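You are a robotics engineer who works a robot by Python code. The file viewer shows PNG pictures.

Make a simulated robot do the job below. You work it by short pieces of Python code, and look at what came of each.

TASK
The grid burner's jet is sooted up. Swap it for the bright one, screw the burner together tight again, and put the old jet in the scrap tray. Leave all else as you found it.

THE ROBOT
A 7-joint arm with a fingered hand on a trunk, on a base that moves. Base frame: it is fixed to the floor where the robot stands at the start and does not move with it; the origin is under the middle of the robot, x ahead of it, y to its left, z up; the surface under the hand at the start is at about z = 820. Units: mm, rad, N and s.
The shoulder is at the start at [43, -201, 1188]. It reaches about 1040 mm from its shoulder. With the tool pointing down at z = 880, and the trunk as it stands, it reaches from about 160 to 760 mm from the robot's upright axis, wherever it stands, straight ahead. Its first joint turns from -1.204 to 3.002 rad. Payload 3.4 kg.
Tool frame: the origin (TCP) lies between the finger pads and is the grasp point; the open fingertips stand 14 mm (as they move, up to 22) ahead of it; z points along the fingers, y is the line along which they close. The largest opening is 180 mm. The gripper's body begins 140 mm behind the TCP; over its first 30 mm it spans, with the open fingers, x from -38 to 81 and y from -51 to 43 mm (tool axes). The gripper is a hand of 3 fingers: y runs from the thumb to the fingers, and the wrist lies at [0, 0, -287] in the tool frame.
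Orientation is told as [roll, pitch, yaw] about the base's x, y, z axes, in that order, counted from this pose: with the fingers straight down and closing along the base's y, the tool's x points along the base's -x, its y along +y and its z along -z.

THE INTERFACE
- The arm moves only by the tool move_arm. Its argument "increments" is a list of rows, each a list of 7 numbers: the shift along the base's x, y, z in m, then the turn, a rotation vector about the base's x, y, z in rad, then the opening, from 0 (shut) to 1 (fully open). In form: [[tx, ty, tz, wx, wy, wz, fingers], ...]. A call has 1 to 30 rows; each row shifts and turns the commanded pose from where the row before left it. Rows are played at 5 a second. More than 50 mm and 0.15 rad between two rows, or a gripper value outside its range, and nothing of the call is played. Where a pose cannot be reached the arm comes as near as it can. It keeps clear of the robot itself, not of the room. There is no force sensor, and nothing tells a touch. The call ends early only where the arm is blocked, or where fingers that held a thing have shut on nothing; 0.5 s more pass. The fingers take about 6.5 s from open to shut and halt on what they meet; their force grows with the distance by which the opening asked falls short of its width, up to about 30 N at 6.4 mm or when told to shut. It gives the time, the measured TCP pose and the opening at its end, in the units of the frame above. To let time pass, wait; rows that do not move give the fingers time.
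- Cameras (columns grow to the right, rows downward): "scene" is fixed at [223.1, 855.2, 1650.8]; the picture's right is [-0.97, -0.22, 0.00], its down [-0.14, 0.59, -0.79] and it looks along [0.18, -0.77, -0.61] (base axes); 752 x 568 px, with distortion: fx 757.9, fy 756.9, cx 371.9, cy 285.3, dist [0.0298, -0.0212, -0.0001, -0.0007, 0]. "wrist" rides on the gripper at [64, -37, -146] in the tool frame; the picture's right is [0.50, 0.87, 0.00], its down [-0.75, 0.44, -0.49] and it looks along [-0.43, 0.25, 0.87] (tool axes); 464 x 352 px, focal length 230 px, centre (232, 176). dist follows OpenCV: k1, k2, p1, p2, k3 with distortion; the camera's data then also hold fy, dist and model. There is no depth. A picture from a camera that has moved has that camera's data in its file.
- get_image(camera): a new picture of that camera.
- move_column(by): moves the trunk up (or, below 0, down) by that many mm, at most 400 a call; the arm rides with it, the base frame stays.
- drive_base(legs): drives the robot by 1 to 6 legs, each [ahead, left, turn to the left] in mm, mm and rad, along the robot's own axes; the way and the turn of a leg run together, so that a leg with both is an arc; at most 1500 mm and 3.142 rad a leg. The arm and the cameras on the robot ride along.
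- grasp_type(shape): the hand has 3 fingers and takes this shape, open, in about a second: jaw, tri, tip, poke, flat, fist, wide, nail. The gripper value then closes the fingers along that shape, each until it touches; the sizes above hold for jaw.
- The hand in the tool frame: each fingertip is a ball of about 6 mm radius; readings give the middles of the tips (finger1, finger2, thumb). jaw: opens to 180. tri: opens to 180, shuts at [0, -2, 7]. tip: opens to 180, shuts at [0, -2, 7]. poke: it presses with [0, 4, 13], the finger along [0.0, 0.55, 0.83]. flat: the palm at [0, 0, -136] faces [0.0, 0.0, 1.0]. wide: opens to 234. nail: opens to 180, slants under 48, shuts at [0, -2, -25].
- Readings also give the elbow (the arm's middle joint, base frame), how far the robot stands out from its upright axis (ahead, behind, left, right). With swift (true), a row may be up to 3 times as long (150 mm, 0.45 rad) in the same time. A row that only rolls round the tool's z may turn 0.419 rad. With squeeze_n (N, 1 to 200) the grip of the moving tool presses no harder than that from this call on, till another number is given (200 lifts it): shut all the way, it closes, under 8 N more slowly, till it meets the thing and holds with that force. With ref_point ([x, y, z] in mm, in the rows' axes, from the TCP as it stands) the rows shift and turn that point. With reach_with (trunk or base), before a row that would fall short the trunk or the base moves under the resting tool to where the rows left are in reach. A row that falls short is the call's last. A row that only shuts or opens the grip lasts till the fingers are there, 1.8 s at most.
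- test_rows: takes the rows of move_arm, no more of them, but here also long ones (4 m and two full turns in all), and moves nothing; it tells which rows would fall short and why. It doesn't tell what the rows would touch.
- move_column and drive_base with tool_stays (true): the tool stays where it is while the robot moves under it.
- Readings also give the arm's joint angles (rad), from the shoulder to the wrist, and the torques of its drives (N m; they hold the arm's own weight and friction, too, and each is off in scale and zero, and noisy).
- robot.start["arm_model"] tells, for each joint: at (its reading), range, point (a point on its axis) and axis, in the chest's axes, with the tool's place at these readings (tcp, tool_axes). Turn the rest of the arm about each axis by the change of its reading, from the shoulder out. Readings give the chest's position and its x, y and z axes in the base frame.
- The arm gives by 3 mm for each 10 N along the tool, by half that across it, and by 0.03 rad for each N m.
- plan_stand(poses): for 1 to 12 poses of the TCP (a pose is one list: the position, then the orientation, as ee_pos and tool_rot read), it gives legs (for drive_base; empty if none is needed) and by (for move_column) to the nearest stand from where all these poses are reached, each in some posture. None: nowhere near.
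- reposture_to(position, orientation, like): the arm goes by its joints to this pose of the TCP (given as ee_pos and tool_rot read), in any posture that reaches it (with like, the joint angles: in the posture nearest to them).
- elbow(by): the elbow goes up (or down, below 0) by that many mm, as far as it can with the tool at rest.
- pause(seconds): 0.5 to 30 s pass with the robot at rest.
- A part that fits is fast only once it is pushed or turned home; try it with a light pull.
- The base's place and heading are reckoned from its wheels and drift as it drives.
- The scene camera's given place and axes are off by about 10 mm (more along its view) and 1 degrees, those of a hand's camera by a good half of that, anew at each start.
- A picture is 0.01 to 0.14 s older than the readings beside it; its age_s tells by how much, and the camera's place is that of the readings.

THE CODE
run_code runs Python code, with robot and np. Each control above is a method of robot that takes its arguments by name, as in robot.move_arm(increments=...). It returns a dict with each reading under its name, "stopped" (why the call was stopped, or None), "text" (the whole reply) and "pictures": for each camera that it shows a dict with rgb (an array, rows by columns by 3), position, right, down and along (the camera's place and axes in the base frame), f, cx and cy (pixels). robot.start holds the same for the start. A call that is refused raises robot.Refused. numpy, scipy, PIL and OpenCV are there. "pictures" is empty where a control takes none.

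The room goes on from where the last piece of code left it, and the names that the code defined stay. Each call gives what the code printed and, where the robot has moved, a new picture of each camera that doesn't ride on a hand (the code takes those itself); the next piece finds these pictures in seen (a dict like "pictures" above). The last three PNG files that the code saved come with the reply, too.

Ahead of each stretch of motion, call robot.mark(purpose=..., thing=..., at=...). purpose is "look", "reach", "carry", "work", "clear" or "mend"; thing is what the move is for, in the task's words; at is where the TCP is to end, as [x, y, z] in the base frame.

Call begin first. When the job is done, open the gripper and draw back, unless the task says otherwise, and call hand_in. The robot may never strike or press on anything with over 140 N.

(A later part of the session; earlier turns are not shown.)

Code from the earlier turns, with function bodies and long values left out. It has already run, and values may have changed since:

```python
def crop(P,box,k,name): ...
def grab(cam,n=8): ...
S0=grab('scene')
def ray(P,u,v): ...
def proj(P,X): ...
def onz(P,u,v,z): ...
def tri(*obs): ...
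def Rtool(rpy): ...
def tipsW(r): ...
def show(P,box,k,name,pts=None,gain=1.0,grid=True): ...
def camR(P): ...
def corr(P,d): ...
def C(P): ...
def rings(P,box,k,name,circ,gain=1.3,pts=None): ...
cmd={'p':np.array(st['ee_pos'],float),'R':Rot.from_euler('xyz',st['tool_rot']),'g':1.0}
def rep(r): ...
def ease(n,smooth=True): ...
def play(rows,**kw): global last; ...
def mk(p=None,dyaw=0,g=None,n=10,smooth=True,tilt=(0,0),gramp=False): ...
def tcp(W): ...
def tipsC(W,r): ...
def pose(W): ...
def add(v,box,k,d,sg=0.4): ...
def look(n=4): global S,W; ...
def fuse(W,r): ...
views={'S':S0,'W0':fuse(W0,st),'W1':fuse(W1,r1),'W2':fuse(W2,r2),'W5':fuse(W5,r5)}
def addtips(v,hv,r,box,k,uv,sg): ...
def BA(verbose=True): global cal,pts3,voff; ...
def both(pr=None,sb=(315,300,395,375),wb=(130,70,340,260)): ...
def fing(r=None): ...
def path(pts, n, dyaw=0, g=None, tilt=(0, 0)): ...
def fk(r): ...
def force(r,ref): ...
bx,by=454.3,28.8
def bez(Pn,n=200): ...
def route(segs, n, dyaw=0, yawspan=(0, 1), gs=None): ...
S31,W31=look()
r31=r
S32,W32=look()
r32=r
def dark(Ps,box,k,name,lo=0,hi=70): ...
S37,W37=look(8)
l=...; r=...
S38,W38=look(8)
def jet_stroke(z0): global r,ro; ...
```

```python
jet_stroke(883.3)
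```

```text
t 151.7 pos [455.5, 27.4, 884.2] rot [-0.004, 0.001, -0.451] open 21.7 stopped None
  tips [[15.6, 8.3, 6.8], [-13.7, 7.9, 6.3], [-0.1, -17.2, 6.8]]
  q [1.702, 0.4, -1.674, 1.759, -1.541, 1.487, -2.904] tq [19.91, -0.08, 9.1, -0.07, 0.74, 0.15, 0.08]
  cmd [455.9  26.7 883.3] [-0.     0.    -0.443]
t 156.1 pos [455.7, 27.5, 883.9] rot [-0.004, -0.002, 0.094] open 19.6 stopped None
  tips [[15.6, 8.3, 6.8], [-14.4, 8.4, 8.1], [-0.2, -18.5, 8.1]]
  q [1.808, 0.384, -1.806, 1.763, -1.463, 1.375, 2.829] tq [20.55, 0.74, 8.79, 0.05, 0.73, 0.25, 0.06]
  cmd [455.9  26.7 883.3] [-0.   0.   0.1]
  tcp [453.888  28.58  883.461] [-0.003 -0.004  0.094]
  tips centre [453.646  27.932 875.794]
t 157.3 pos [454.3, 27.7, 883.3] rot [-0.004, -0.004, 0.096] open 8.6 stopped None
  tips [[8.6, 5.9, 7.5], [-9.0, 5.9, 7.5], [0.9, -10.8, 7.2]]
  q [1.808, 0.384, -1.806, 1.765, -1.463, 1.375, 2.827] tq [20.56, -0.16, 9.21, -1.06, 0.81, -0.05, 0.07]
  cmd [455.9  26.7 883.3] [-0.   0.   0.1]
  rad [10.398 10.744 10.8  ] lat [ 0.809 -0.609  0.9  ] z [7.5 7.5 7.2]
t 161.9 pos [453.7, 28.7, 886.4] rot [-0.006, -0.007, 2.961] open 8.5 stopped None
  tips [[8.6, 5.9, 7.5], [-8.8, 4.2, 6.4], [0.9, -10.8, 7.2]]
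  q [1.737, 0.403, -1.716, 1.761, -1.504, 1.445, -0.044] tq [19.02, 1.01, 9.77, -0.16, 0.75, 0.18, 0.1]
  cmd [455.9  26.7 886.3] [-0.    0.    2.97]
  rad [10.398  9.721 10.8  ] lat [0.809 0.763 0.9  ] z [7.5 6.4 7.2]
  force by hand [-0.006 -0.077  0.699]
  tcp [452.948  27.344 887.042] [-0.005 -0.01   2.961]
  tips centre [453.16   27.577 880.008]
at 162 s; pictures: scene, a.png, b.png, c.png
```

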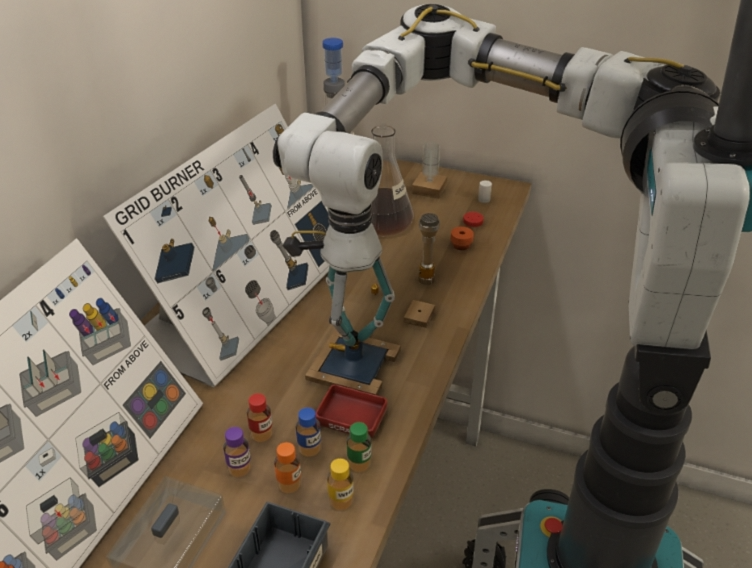

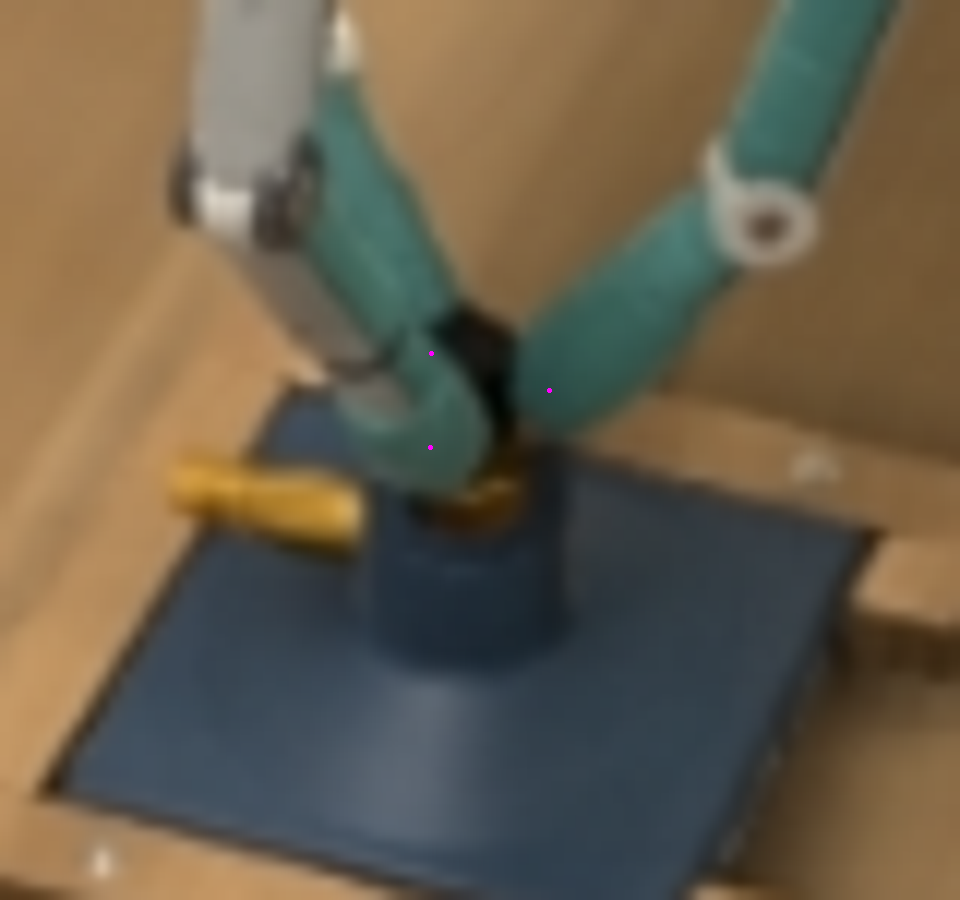

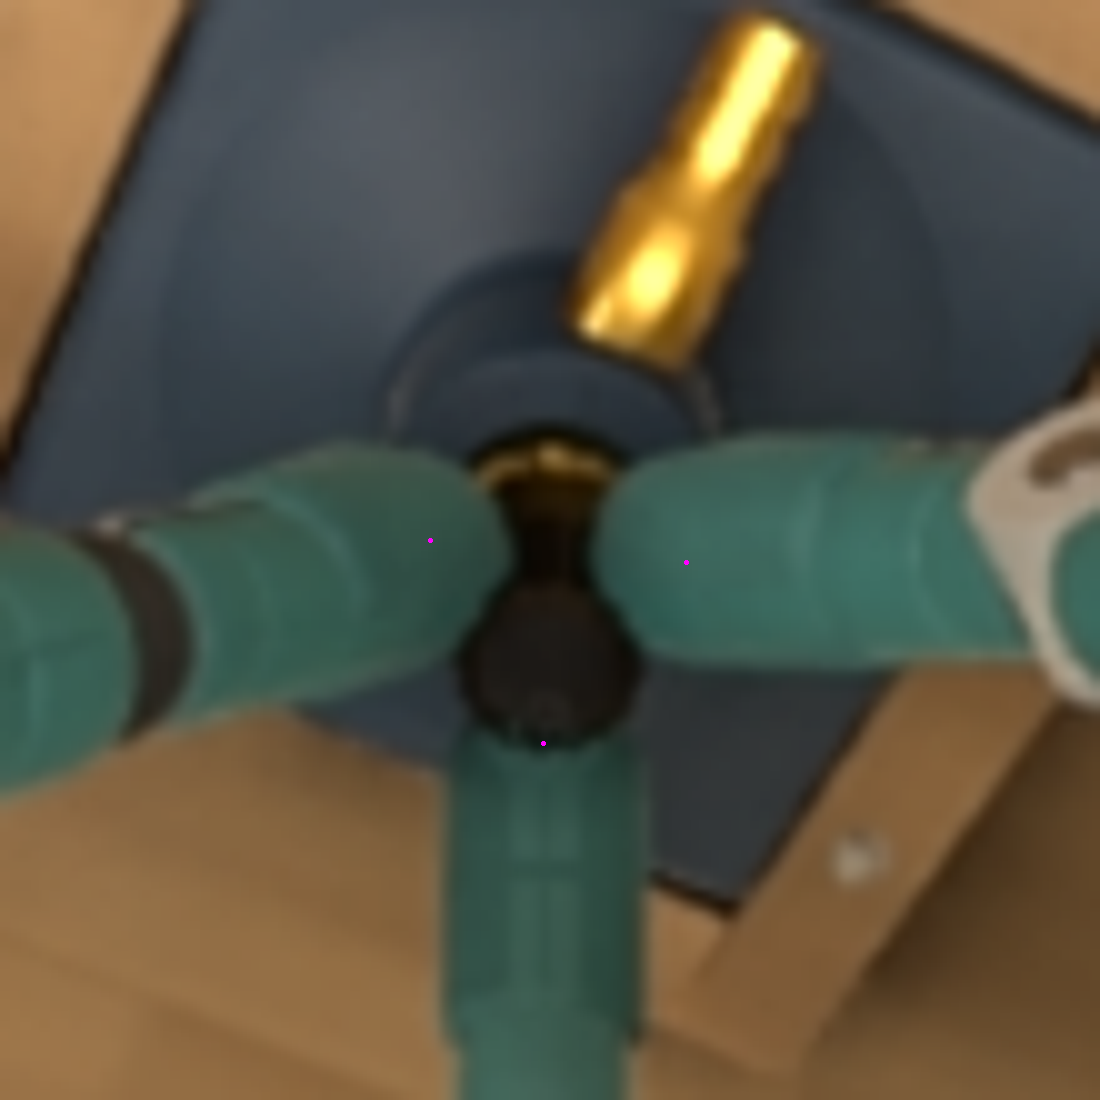

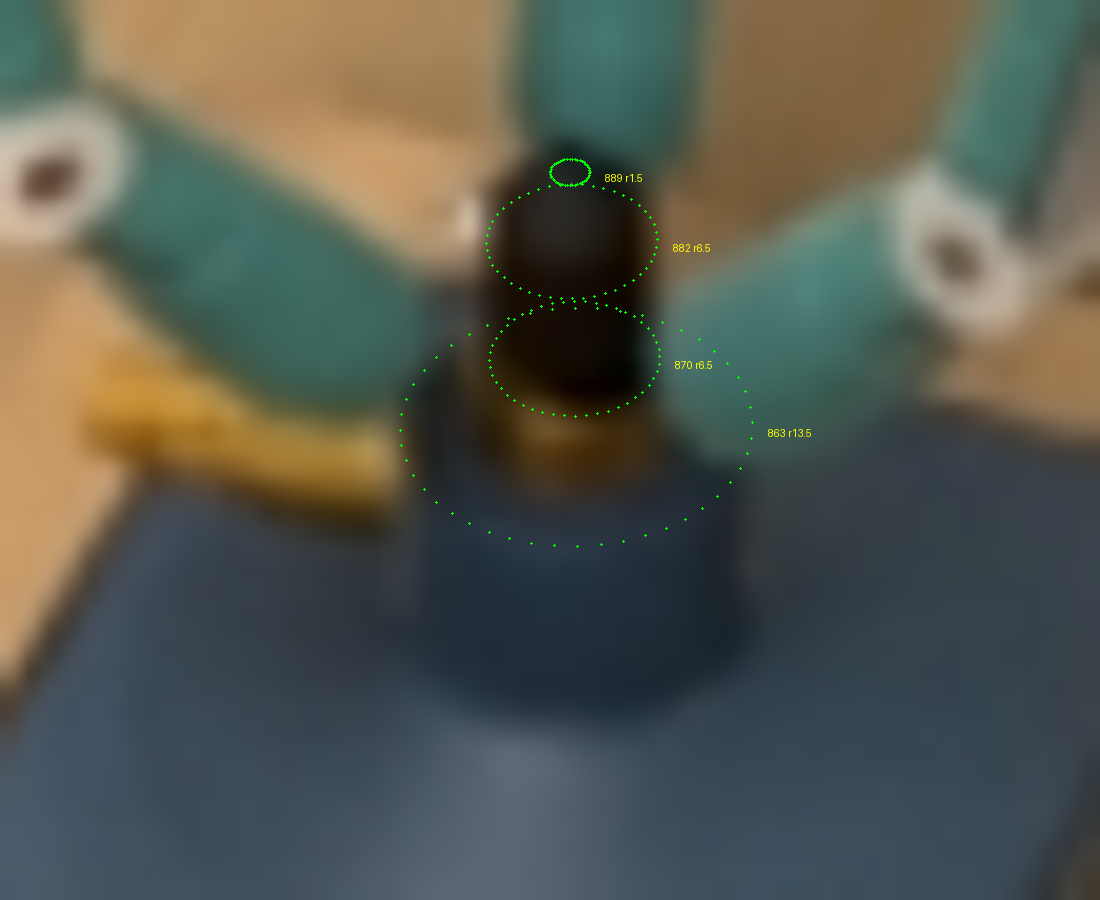

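```python
robot.mark(purpose='carry',thing='old sooted jet to the scrap tray',at=[430,130,844])
r=play(mk(cmd['p']+[0,0,14],0,0,4)); fing(); force(r,[r31,r32,ro])
S40,W40=look(8);r40=r
both([],sb=(310,300,400,445),wb=(0,0,464,352))
W1f=views['W1'];W0f=views['W0']
for n,ob in dict(a=[(S0,290+210/5,200+925/5),(W0f,759/3,366/3),(W1f,772/3,440/3)],b=[(S0,290+486/5,200+992/5),(W0f,850/3,250/3),(W1f,925/3,334/3)],c=[(S0,290+128/5,200+1075/5),(W0f,835/3,425/3),(W1f,843/3,530/3)]).items():
    print(n,*tri(*[(C(P),u,v) for P,u,v in ob]))
print(onz(C(W0f),929/3,320/3,840))
```

```text
t 163.0 pos [455.9, 28.1, 901.4] rot [-0.006, -0.007, 2.959] open 8.5 stopped None
  tips [[8.6, 5.9, 7.5], [-8.8, 4.2, 6.4], [0.9, -10.8, 7.2]]
  q [1.754, 0.403, -1.7, 1.758, -1.484, 1.463, -0.045] tq [20.43, -0.65, 8.9, -0.26, 0.79, 0.15, 0.02]
  cmd [455.9  26.7 900.3] [-0.    0.    2.97]
  rad [10.398  9.721 10.8  ] lat [0.809 0.763 0.9  ] z [7.5 6.4 7.2]
  force by hand [-0.294  0.293  0.188]
  tcp [454.264  27.365 900.479] [-0.006 -0.011  2.96 ]
  tips centre [454.469  27.609 893.445]
a [469.812  95.88  841.333] [1.04, 0.6, 0.64]
b [384.696 104.8   842.931] [0.13, 1.02, 1.05]
c [476.534 159.756 843.023] [0.3, 0.44, 0.62]
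[393.86  170.127 840.   ]
at 163 s; pictures: scene, a.png, b.png
```

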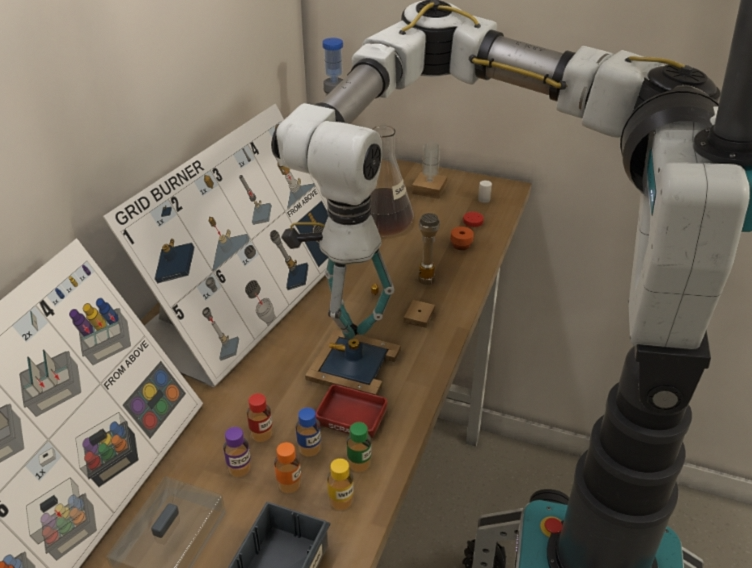

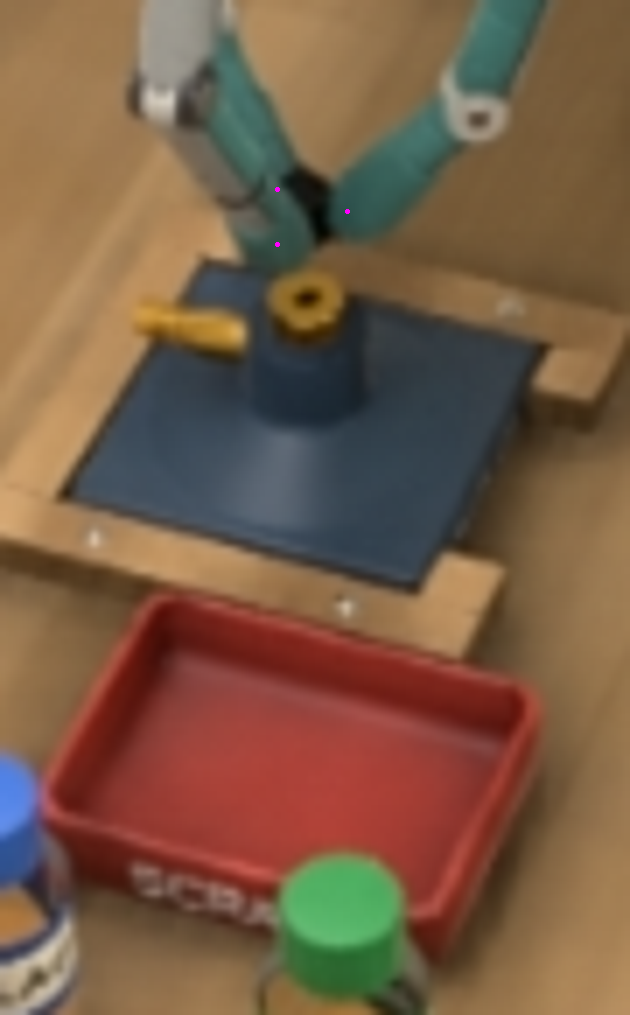

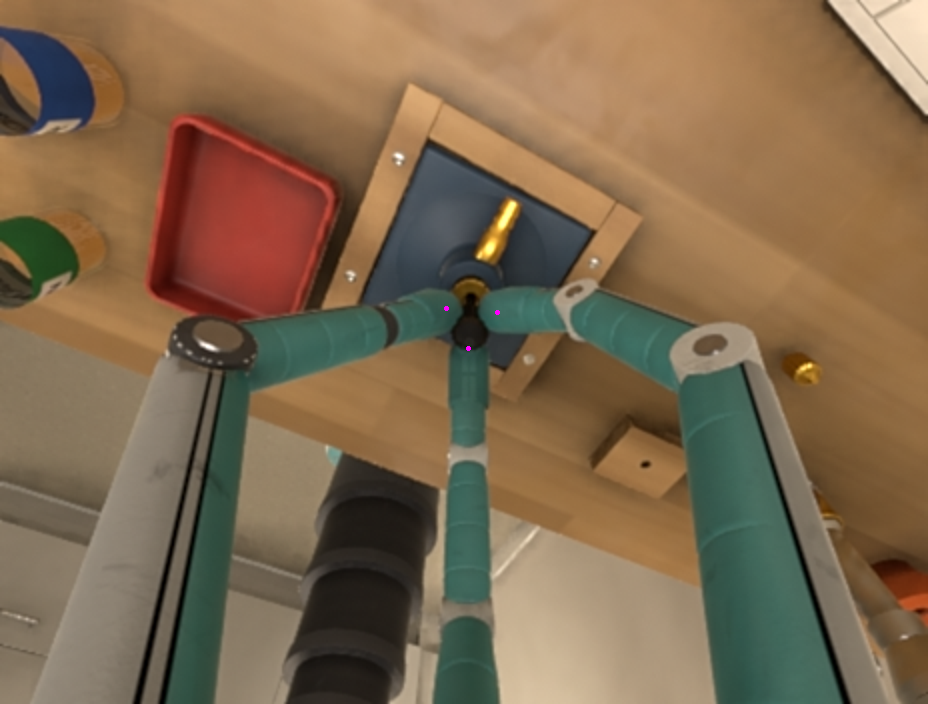

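```python
rows,Q=route([[(447,70,910),(432,135,908),(432,135,843.5)]],16,1.13,(0,0.7))
r=play(rows); fing(); force(r,[r31,r32,ro])
S41,W41=look(4);r41=r
both([],sb=(290,330,420,460),wb=(100,50,380,290))
```

```text
t 166.6 pos [431.6, 136.1, 843.8] rot [-0.005, -0.005, -2.193] open 8.5 stopped None
  tips [[8.9, 5.4, 6.5], [-10.1, 5.9, 7.0], [0.9, -10.8, 7.2]]
  q [1.653, 0.115, -1.719, 1.588, -1.564, 1.426, -1.047] tq [19.72, 0.11, 9.25, 0.19, 0.72, 0.03, 0.14]
  cmd [432.  135.  843.5] [-0.     0.    -2.183]
  rad [10.407 11.697 10.8  ] lat [ 0.226 -0.059  0.9  ] z [6.5 7.  7.2]
  force by hand [-0.099  0.522  0.009]
  tcp [430.215 137.413 845.616] [-0.004 -0.005 -2.195]
  tips centre [430.249 137.219 838.716]
at 167 s; pictures: scene, a.png, b.png
```

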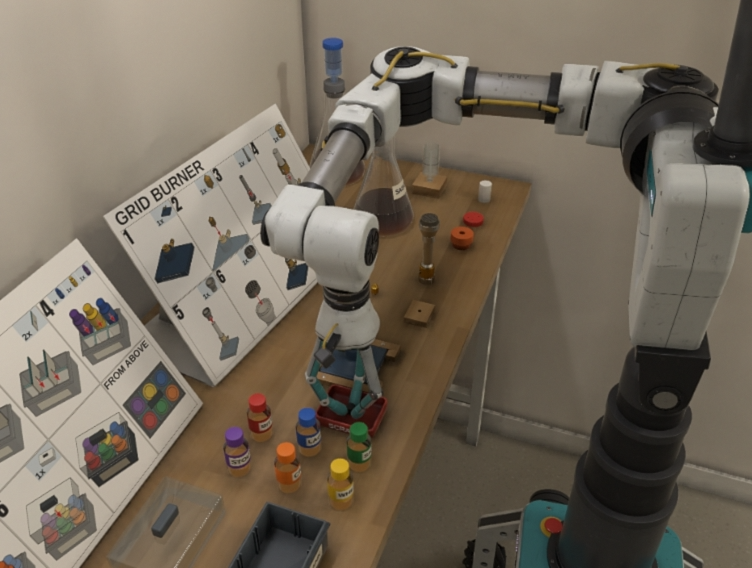

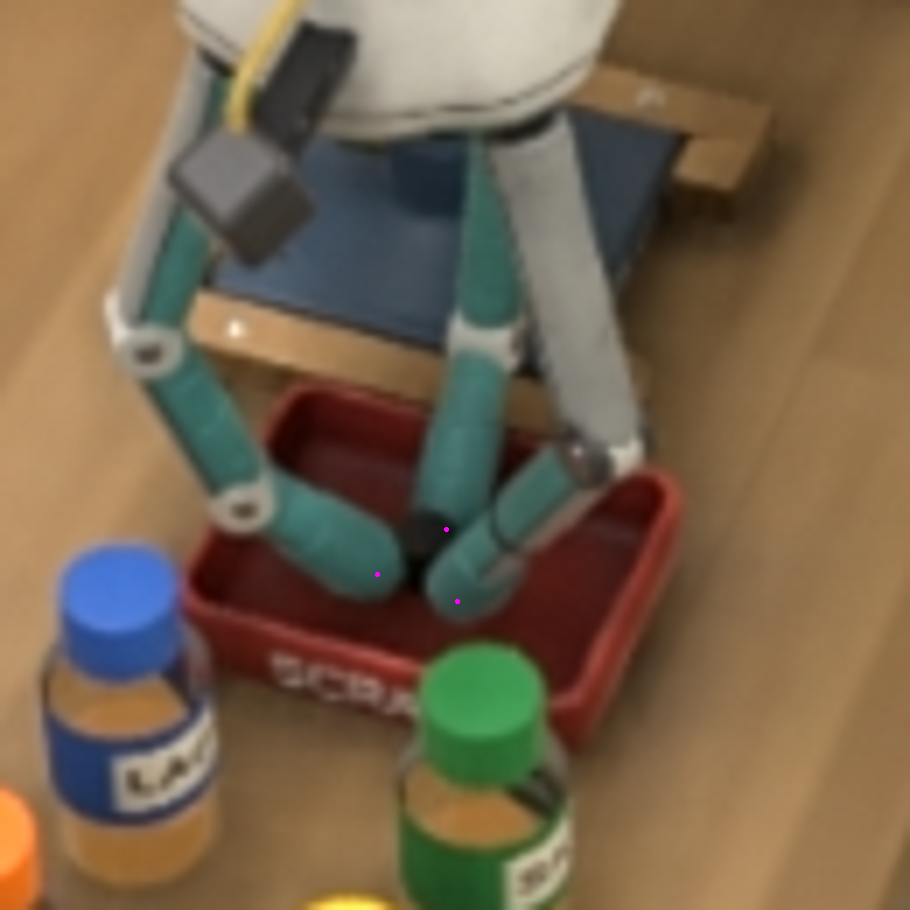

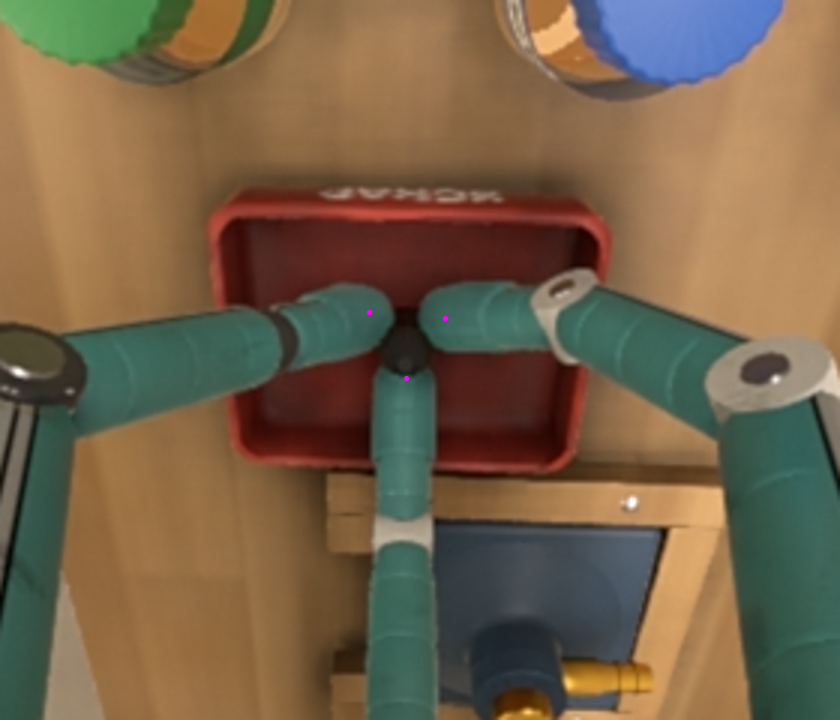

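```python
robot.mark(purpose='clear',thing='old sooted jet in the scrap tray',at=[431,136,843])
r=play([[0,0,-0.0015,0,0,0,0],[0,0,0,0,0,0,20/180]])
robot.mark(purpose='reach',thing='bright jet',at=[464,-154.3,840.5])
rows,Q=route([[(432,135,862)],[(432,135,945),(465.2,-155.8,945),(465.2,-155.8,866)]],22,0.36,(0.3,0.9),[(0.15,26)])
print(Q[::2])
r=play(rows); fing()
S42,W42=look(6);r42=r
jx,jy=464,-154.3
jp=[(jx,jy,z,r) for z,r in [(846,1.7),(839,6.5),(828,6.5)]]
both(jp,sb=(335,235,415,315),wb=(180,90,290,200))
show(S,(300,325,410,445),9,'c.png',gain=1.4)
```

```text
t 167.9 pos [432.1, 136.4, 842.6] rot [-0.005, -0.005, -2.195] open 19.7 stopped None
  tips [[13.5, 7.5, 6.7], [-13.8, 9.0, 7.5], [0.2, -15.5, 7.3]]
  q [1.651, 0.117, -1.721, 1.588, -1.566, 1.424, -1.045] tq [20.03, 0.95, 9.52, 0.84, 0.7, 0.04, 0.02]
  cmd [432. 135. 842.] [-0.     0.    -2.183]
[[ 432.     135.     842.   ]
 [ 432.     135.     857.772]
 [ 432.759  128.351  882.403]
 [ 435.762  102.051  903.274]
 [ 440.013   64.816  916.29 ]
 [ 444.846   22.486  923.116]
 [ 449.868  -21.503  924.667]
 [ 454.748  -64.25   921.269]
 [ 459.152 -102.823  912.89 ]
 [ 462.678 -133.709  899.249]
 [ 464.755 -151.899  881.102]
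 [ 465.2   -155.8    866.   ]]
t 172.8 pos [464.0, -155.4, 867.0] rot [-0.003, 0.001, -1.83] open 24.9 stopped None
  tips [[17.5, 8.8, 7.0], [-16.3, 10.1, 7.9], [0.9, -19.2, 6.6]]
  q [1.679, 0.866, -1.698, 1.916, -1.587, 1.471, -1.831] tq [16.12, 0.03, 8.22, 1.03, 0.67, -0.01, 0.0]
  cmd [ 465.2 -155.8  866. ] [-0.     0.    -1.823]
  rad [19.555 19.166 19.2  ] lat [-1.129 -0.597  0.9  ] z [7.  7.9 6.6]
  tcp [ 464.942 -153.962  866.894] [-0.004  0.001 -1.83 ]
  tips centre [ 464.999 -153.246  859.729]
at 173 s; pictures: scene, a.png, b.png, c.png
```

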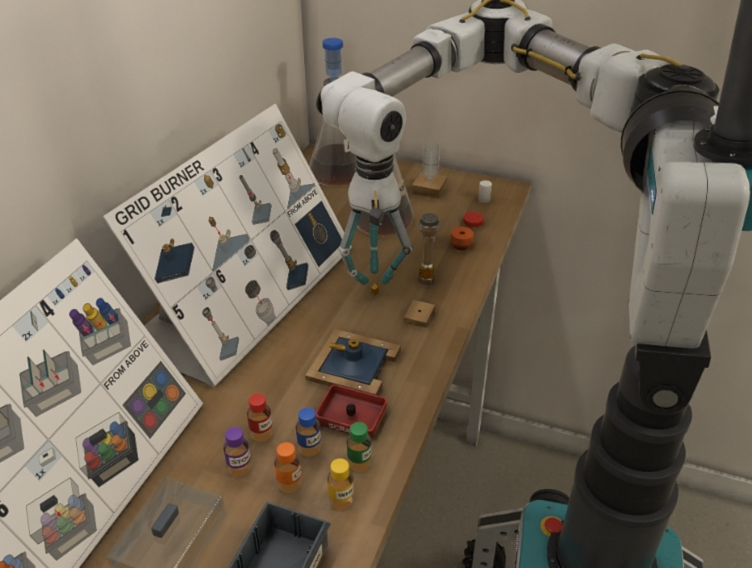

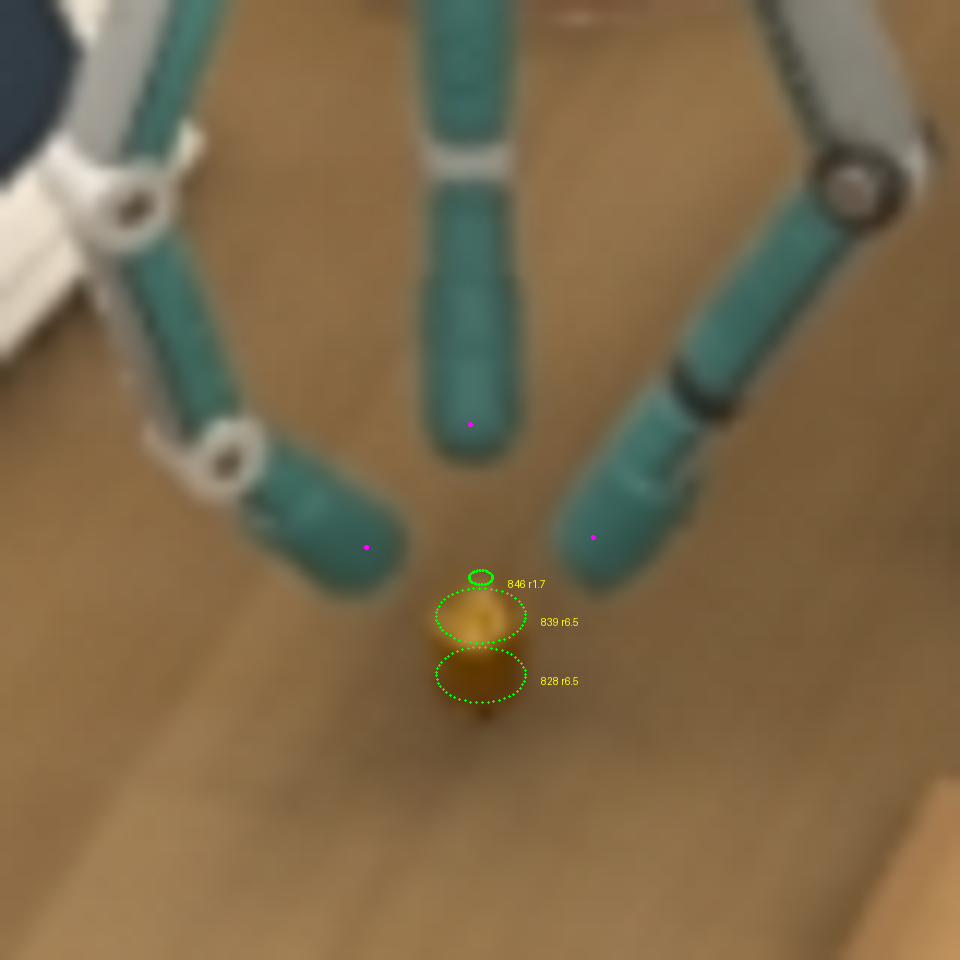

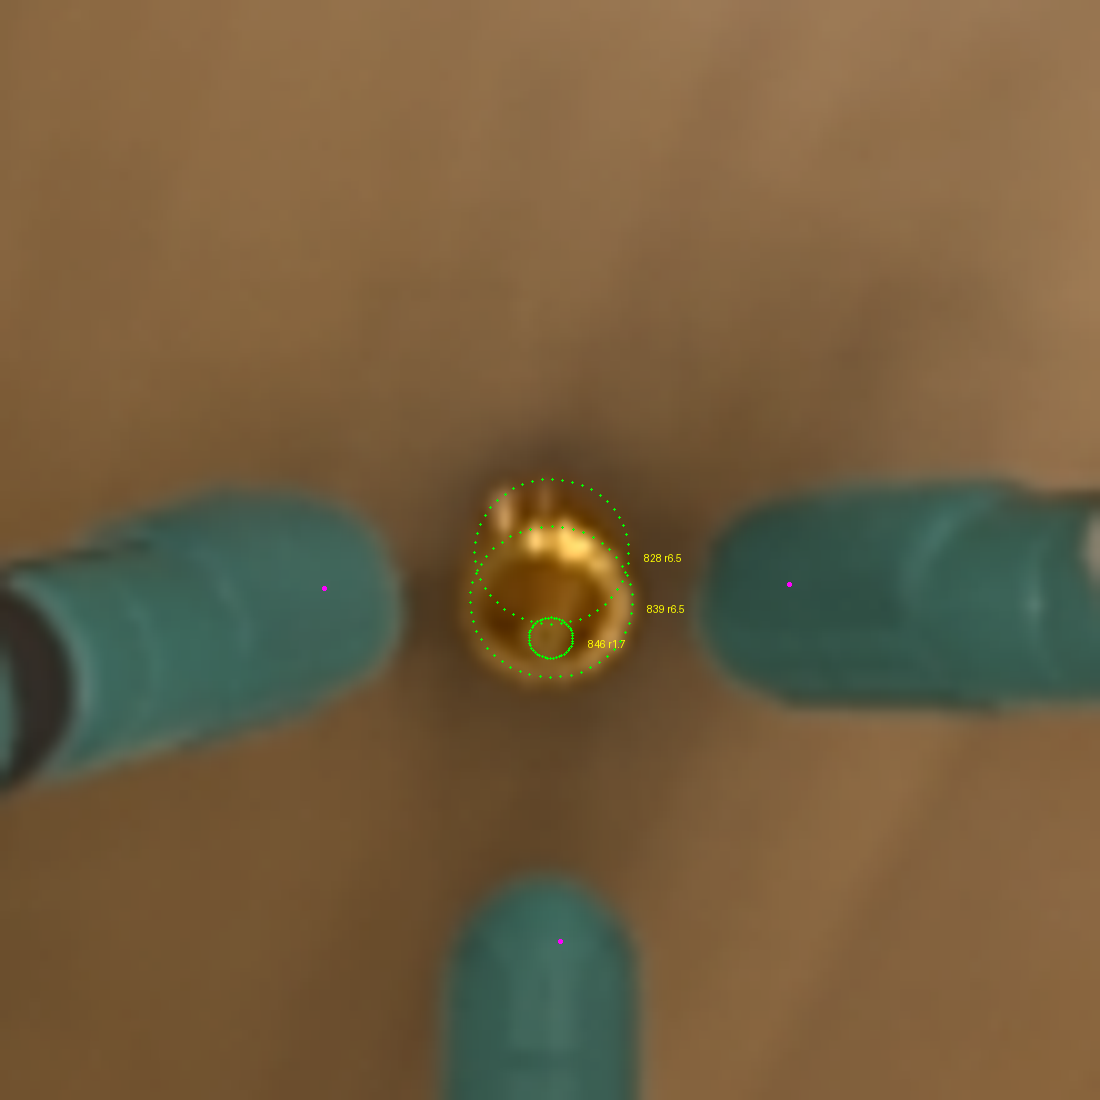

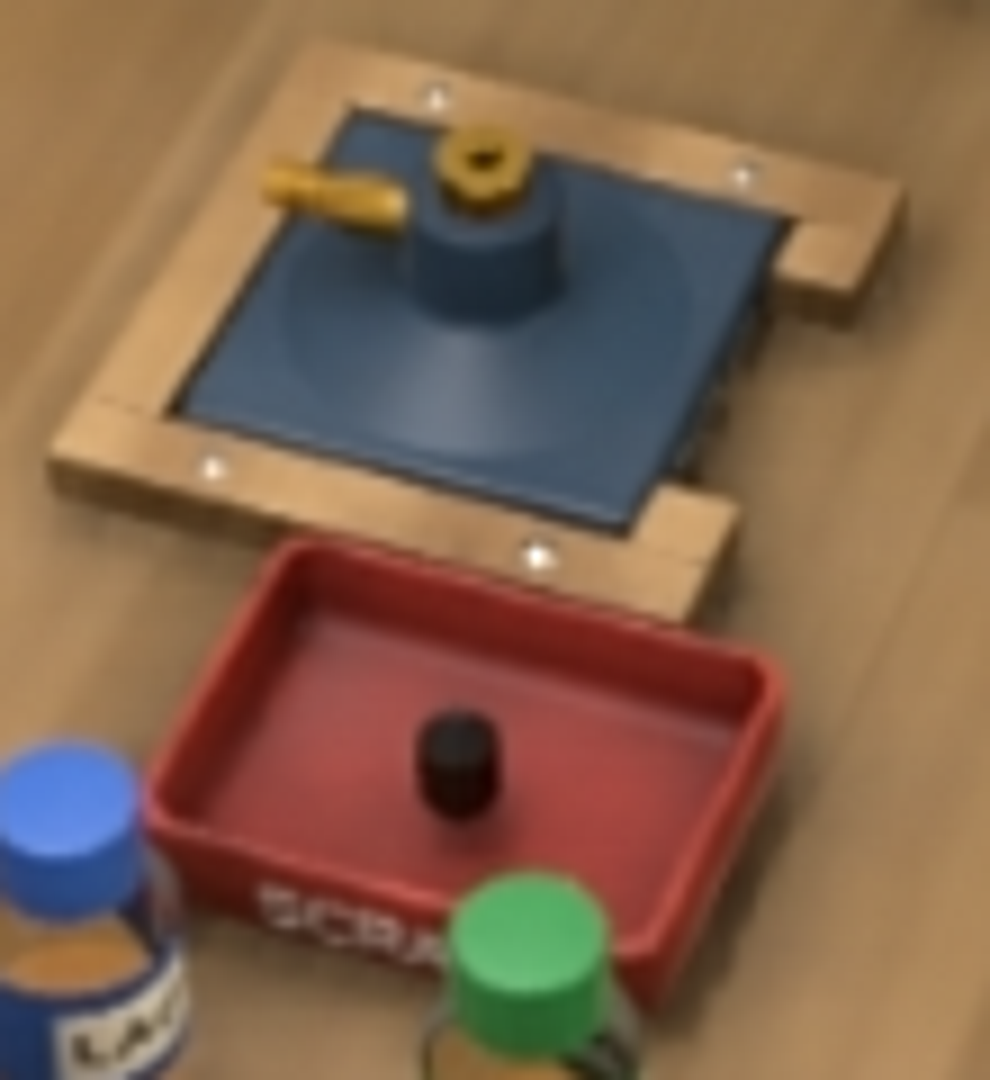

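```python
r=play(mk([464.9,-156.0,839.5],0,20,6)); fing()
S43,W43=look(6);r43=r
both(jp,sb=(335,235,415,315),wb=(180,100,290,210))
dark([W31,W43],(205,130,265,190),11,'c.png',0,150)
```

```text
t 174.4 pos [464.4, -154.2, 839.4] rot [-0.003, 0.001, -1.83] open 18.6 stopped None
  tips [[13.5, 8.1, 7.9], [-13.8, 7.4, 7.2], [0.9, -17.1, 7.6]]
  q [1.662, 0.859, -1.742, 1.911, -1.618, 1.421, -1.827] tq [16.09, 0.23, 8.63, -0.01, 0.8, 0.02, 0.18]
  cmd [ 464.9 -156.   839.5] [-0.     0.    -1.823]
  rad [15.741 15.651 17.1  ] lat [0.265 0.492 0.9  ] z [7.9 7.2 7.6]
  tcp [ 464.485 -154.16   841.681] [-0.003 -0.002 -1.831]
  tips centre [ 463.994 -153.835  834.116]
at 174 s; pictures: scene, a.png, b.png, c.png
```

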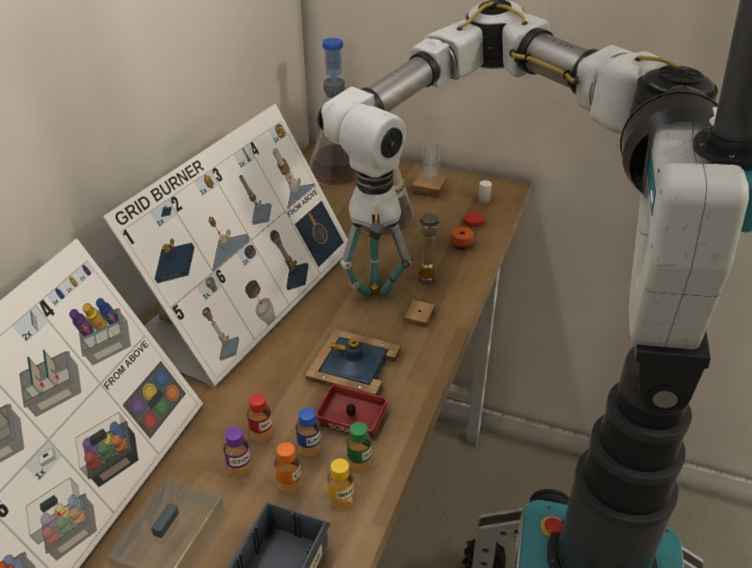

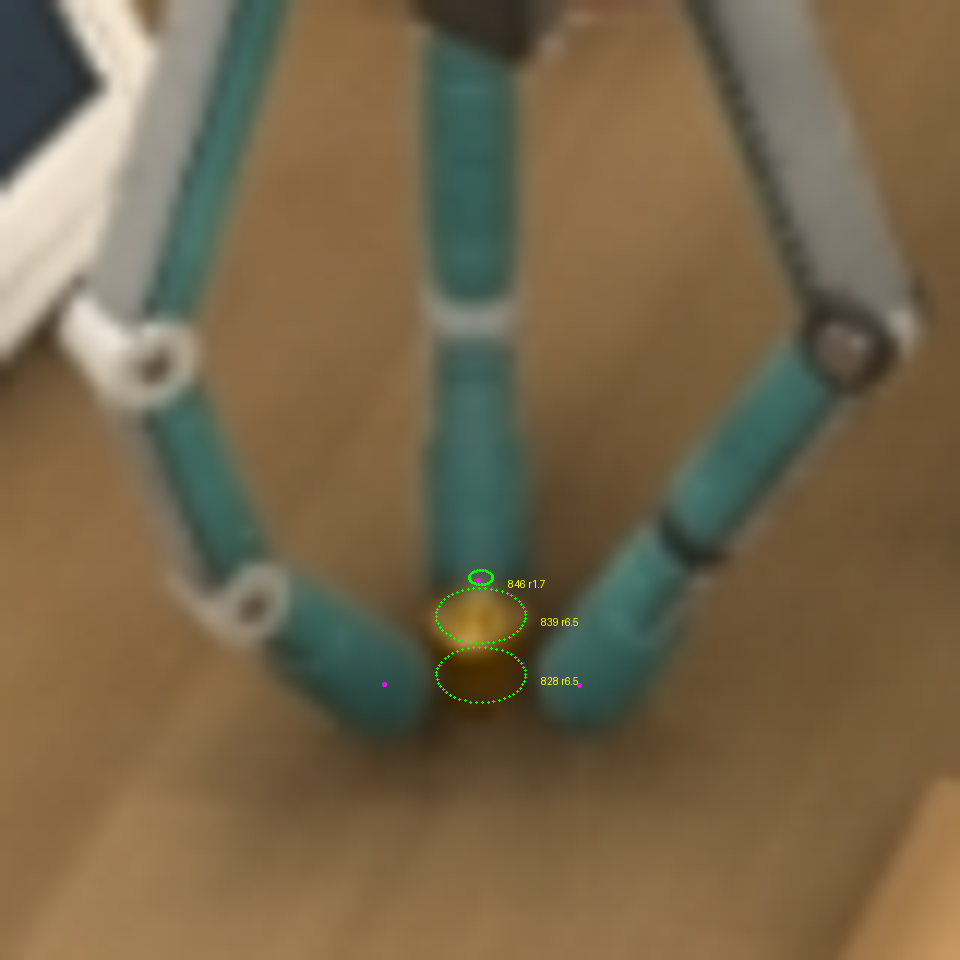

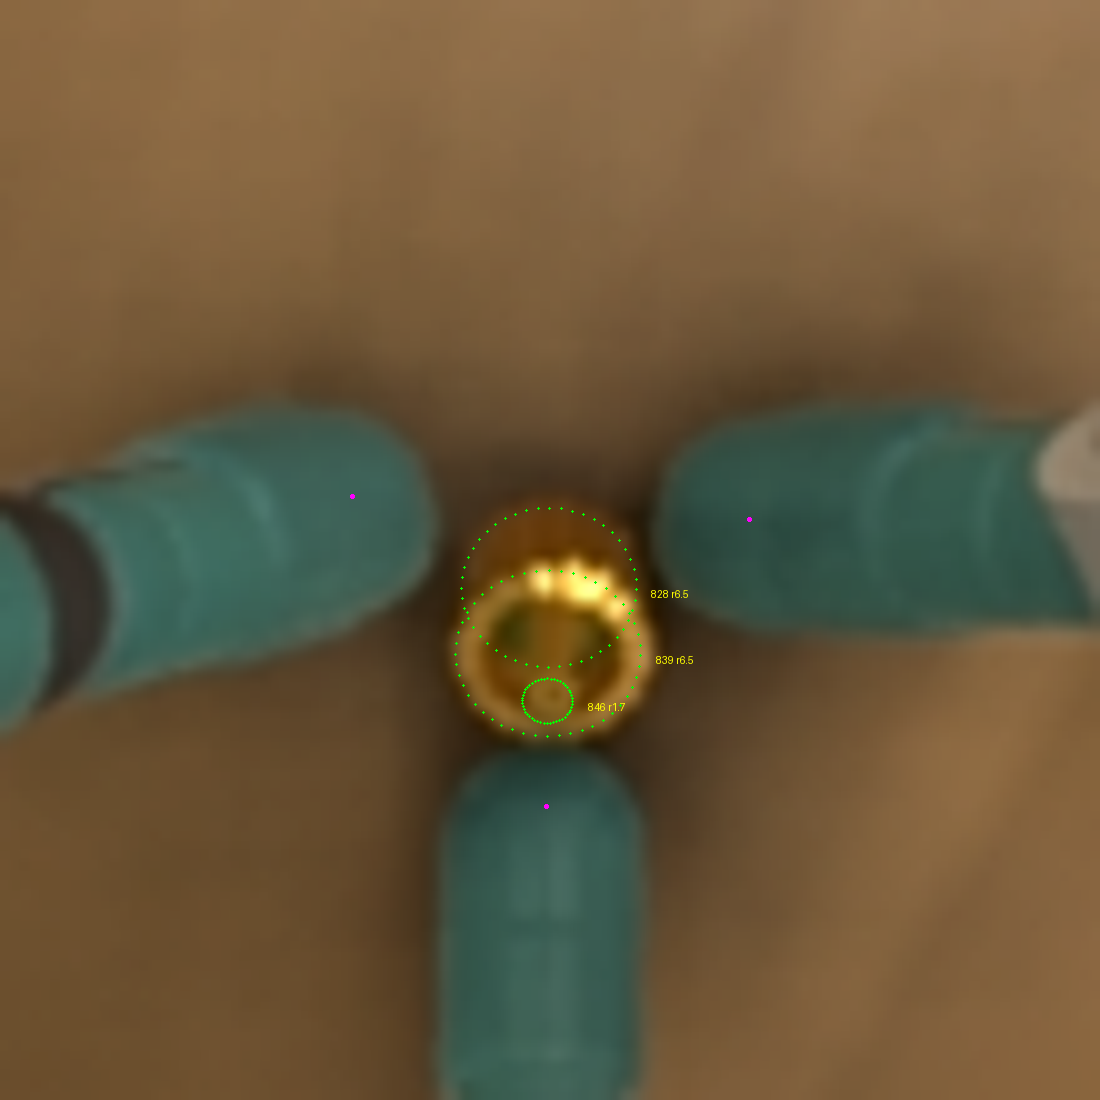

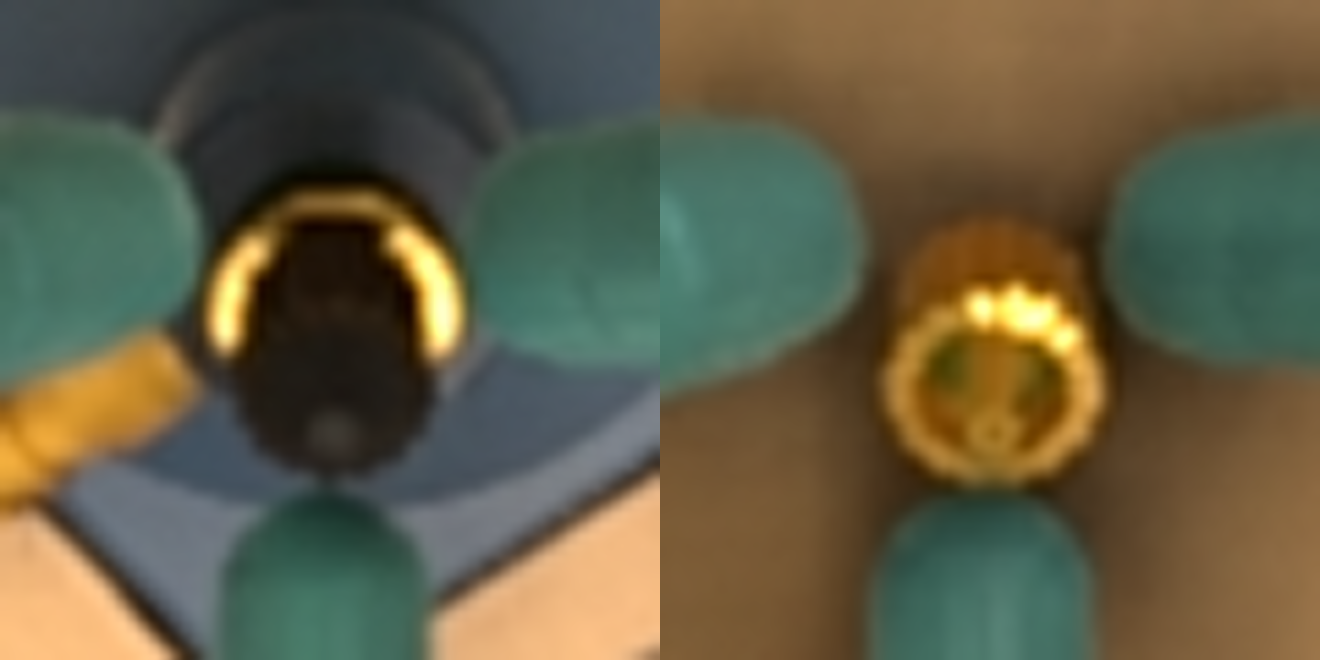

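```python
r=play([[0,0,0,0,0,0,0]]*2,squeeze_n=6); fing()
S44,W44=look(6);r44=r
both([],sb=(335,235,415,315),wb=(180,100,290,210))
dark([W32,W44],(205,130,265,190),11,'c.png',0,150)
```

```text
t 175.9 pos [464.5, -154.3, 839.4] rot [-0.003, 0.001, -1.83] open 9.4 stopped None
  tips [[9.1, 5.2, 6.3], [-9.3, 5.0, 7.1], [0.3, -11.2, 6.4]]
  q [1.662, 0.859, -1.742, 1.911, -1.618, 1.421, -1.827] tq [18.01, -0.07, 8.22, 1.31, 0.75, 0.08, 0.02]
  cmd [ 464.9 -156.   839.5] [-0.     0.    -1.823]
  rad [10.481 10.554 11.2  ] lat [-0.047  0.32   0.3  ] z [6.3 7.1 6.4]
  tcp [ 464.574 -154.142  841.584] [-0.003 -0.001 -1.831]
  tips centre [ 464.242 -154.028  834.985]
at 176 s; pictures: scene, a.png, b.png, c.png
```

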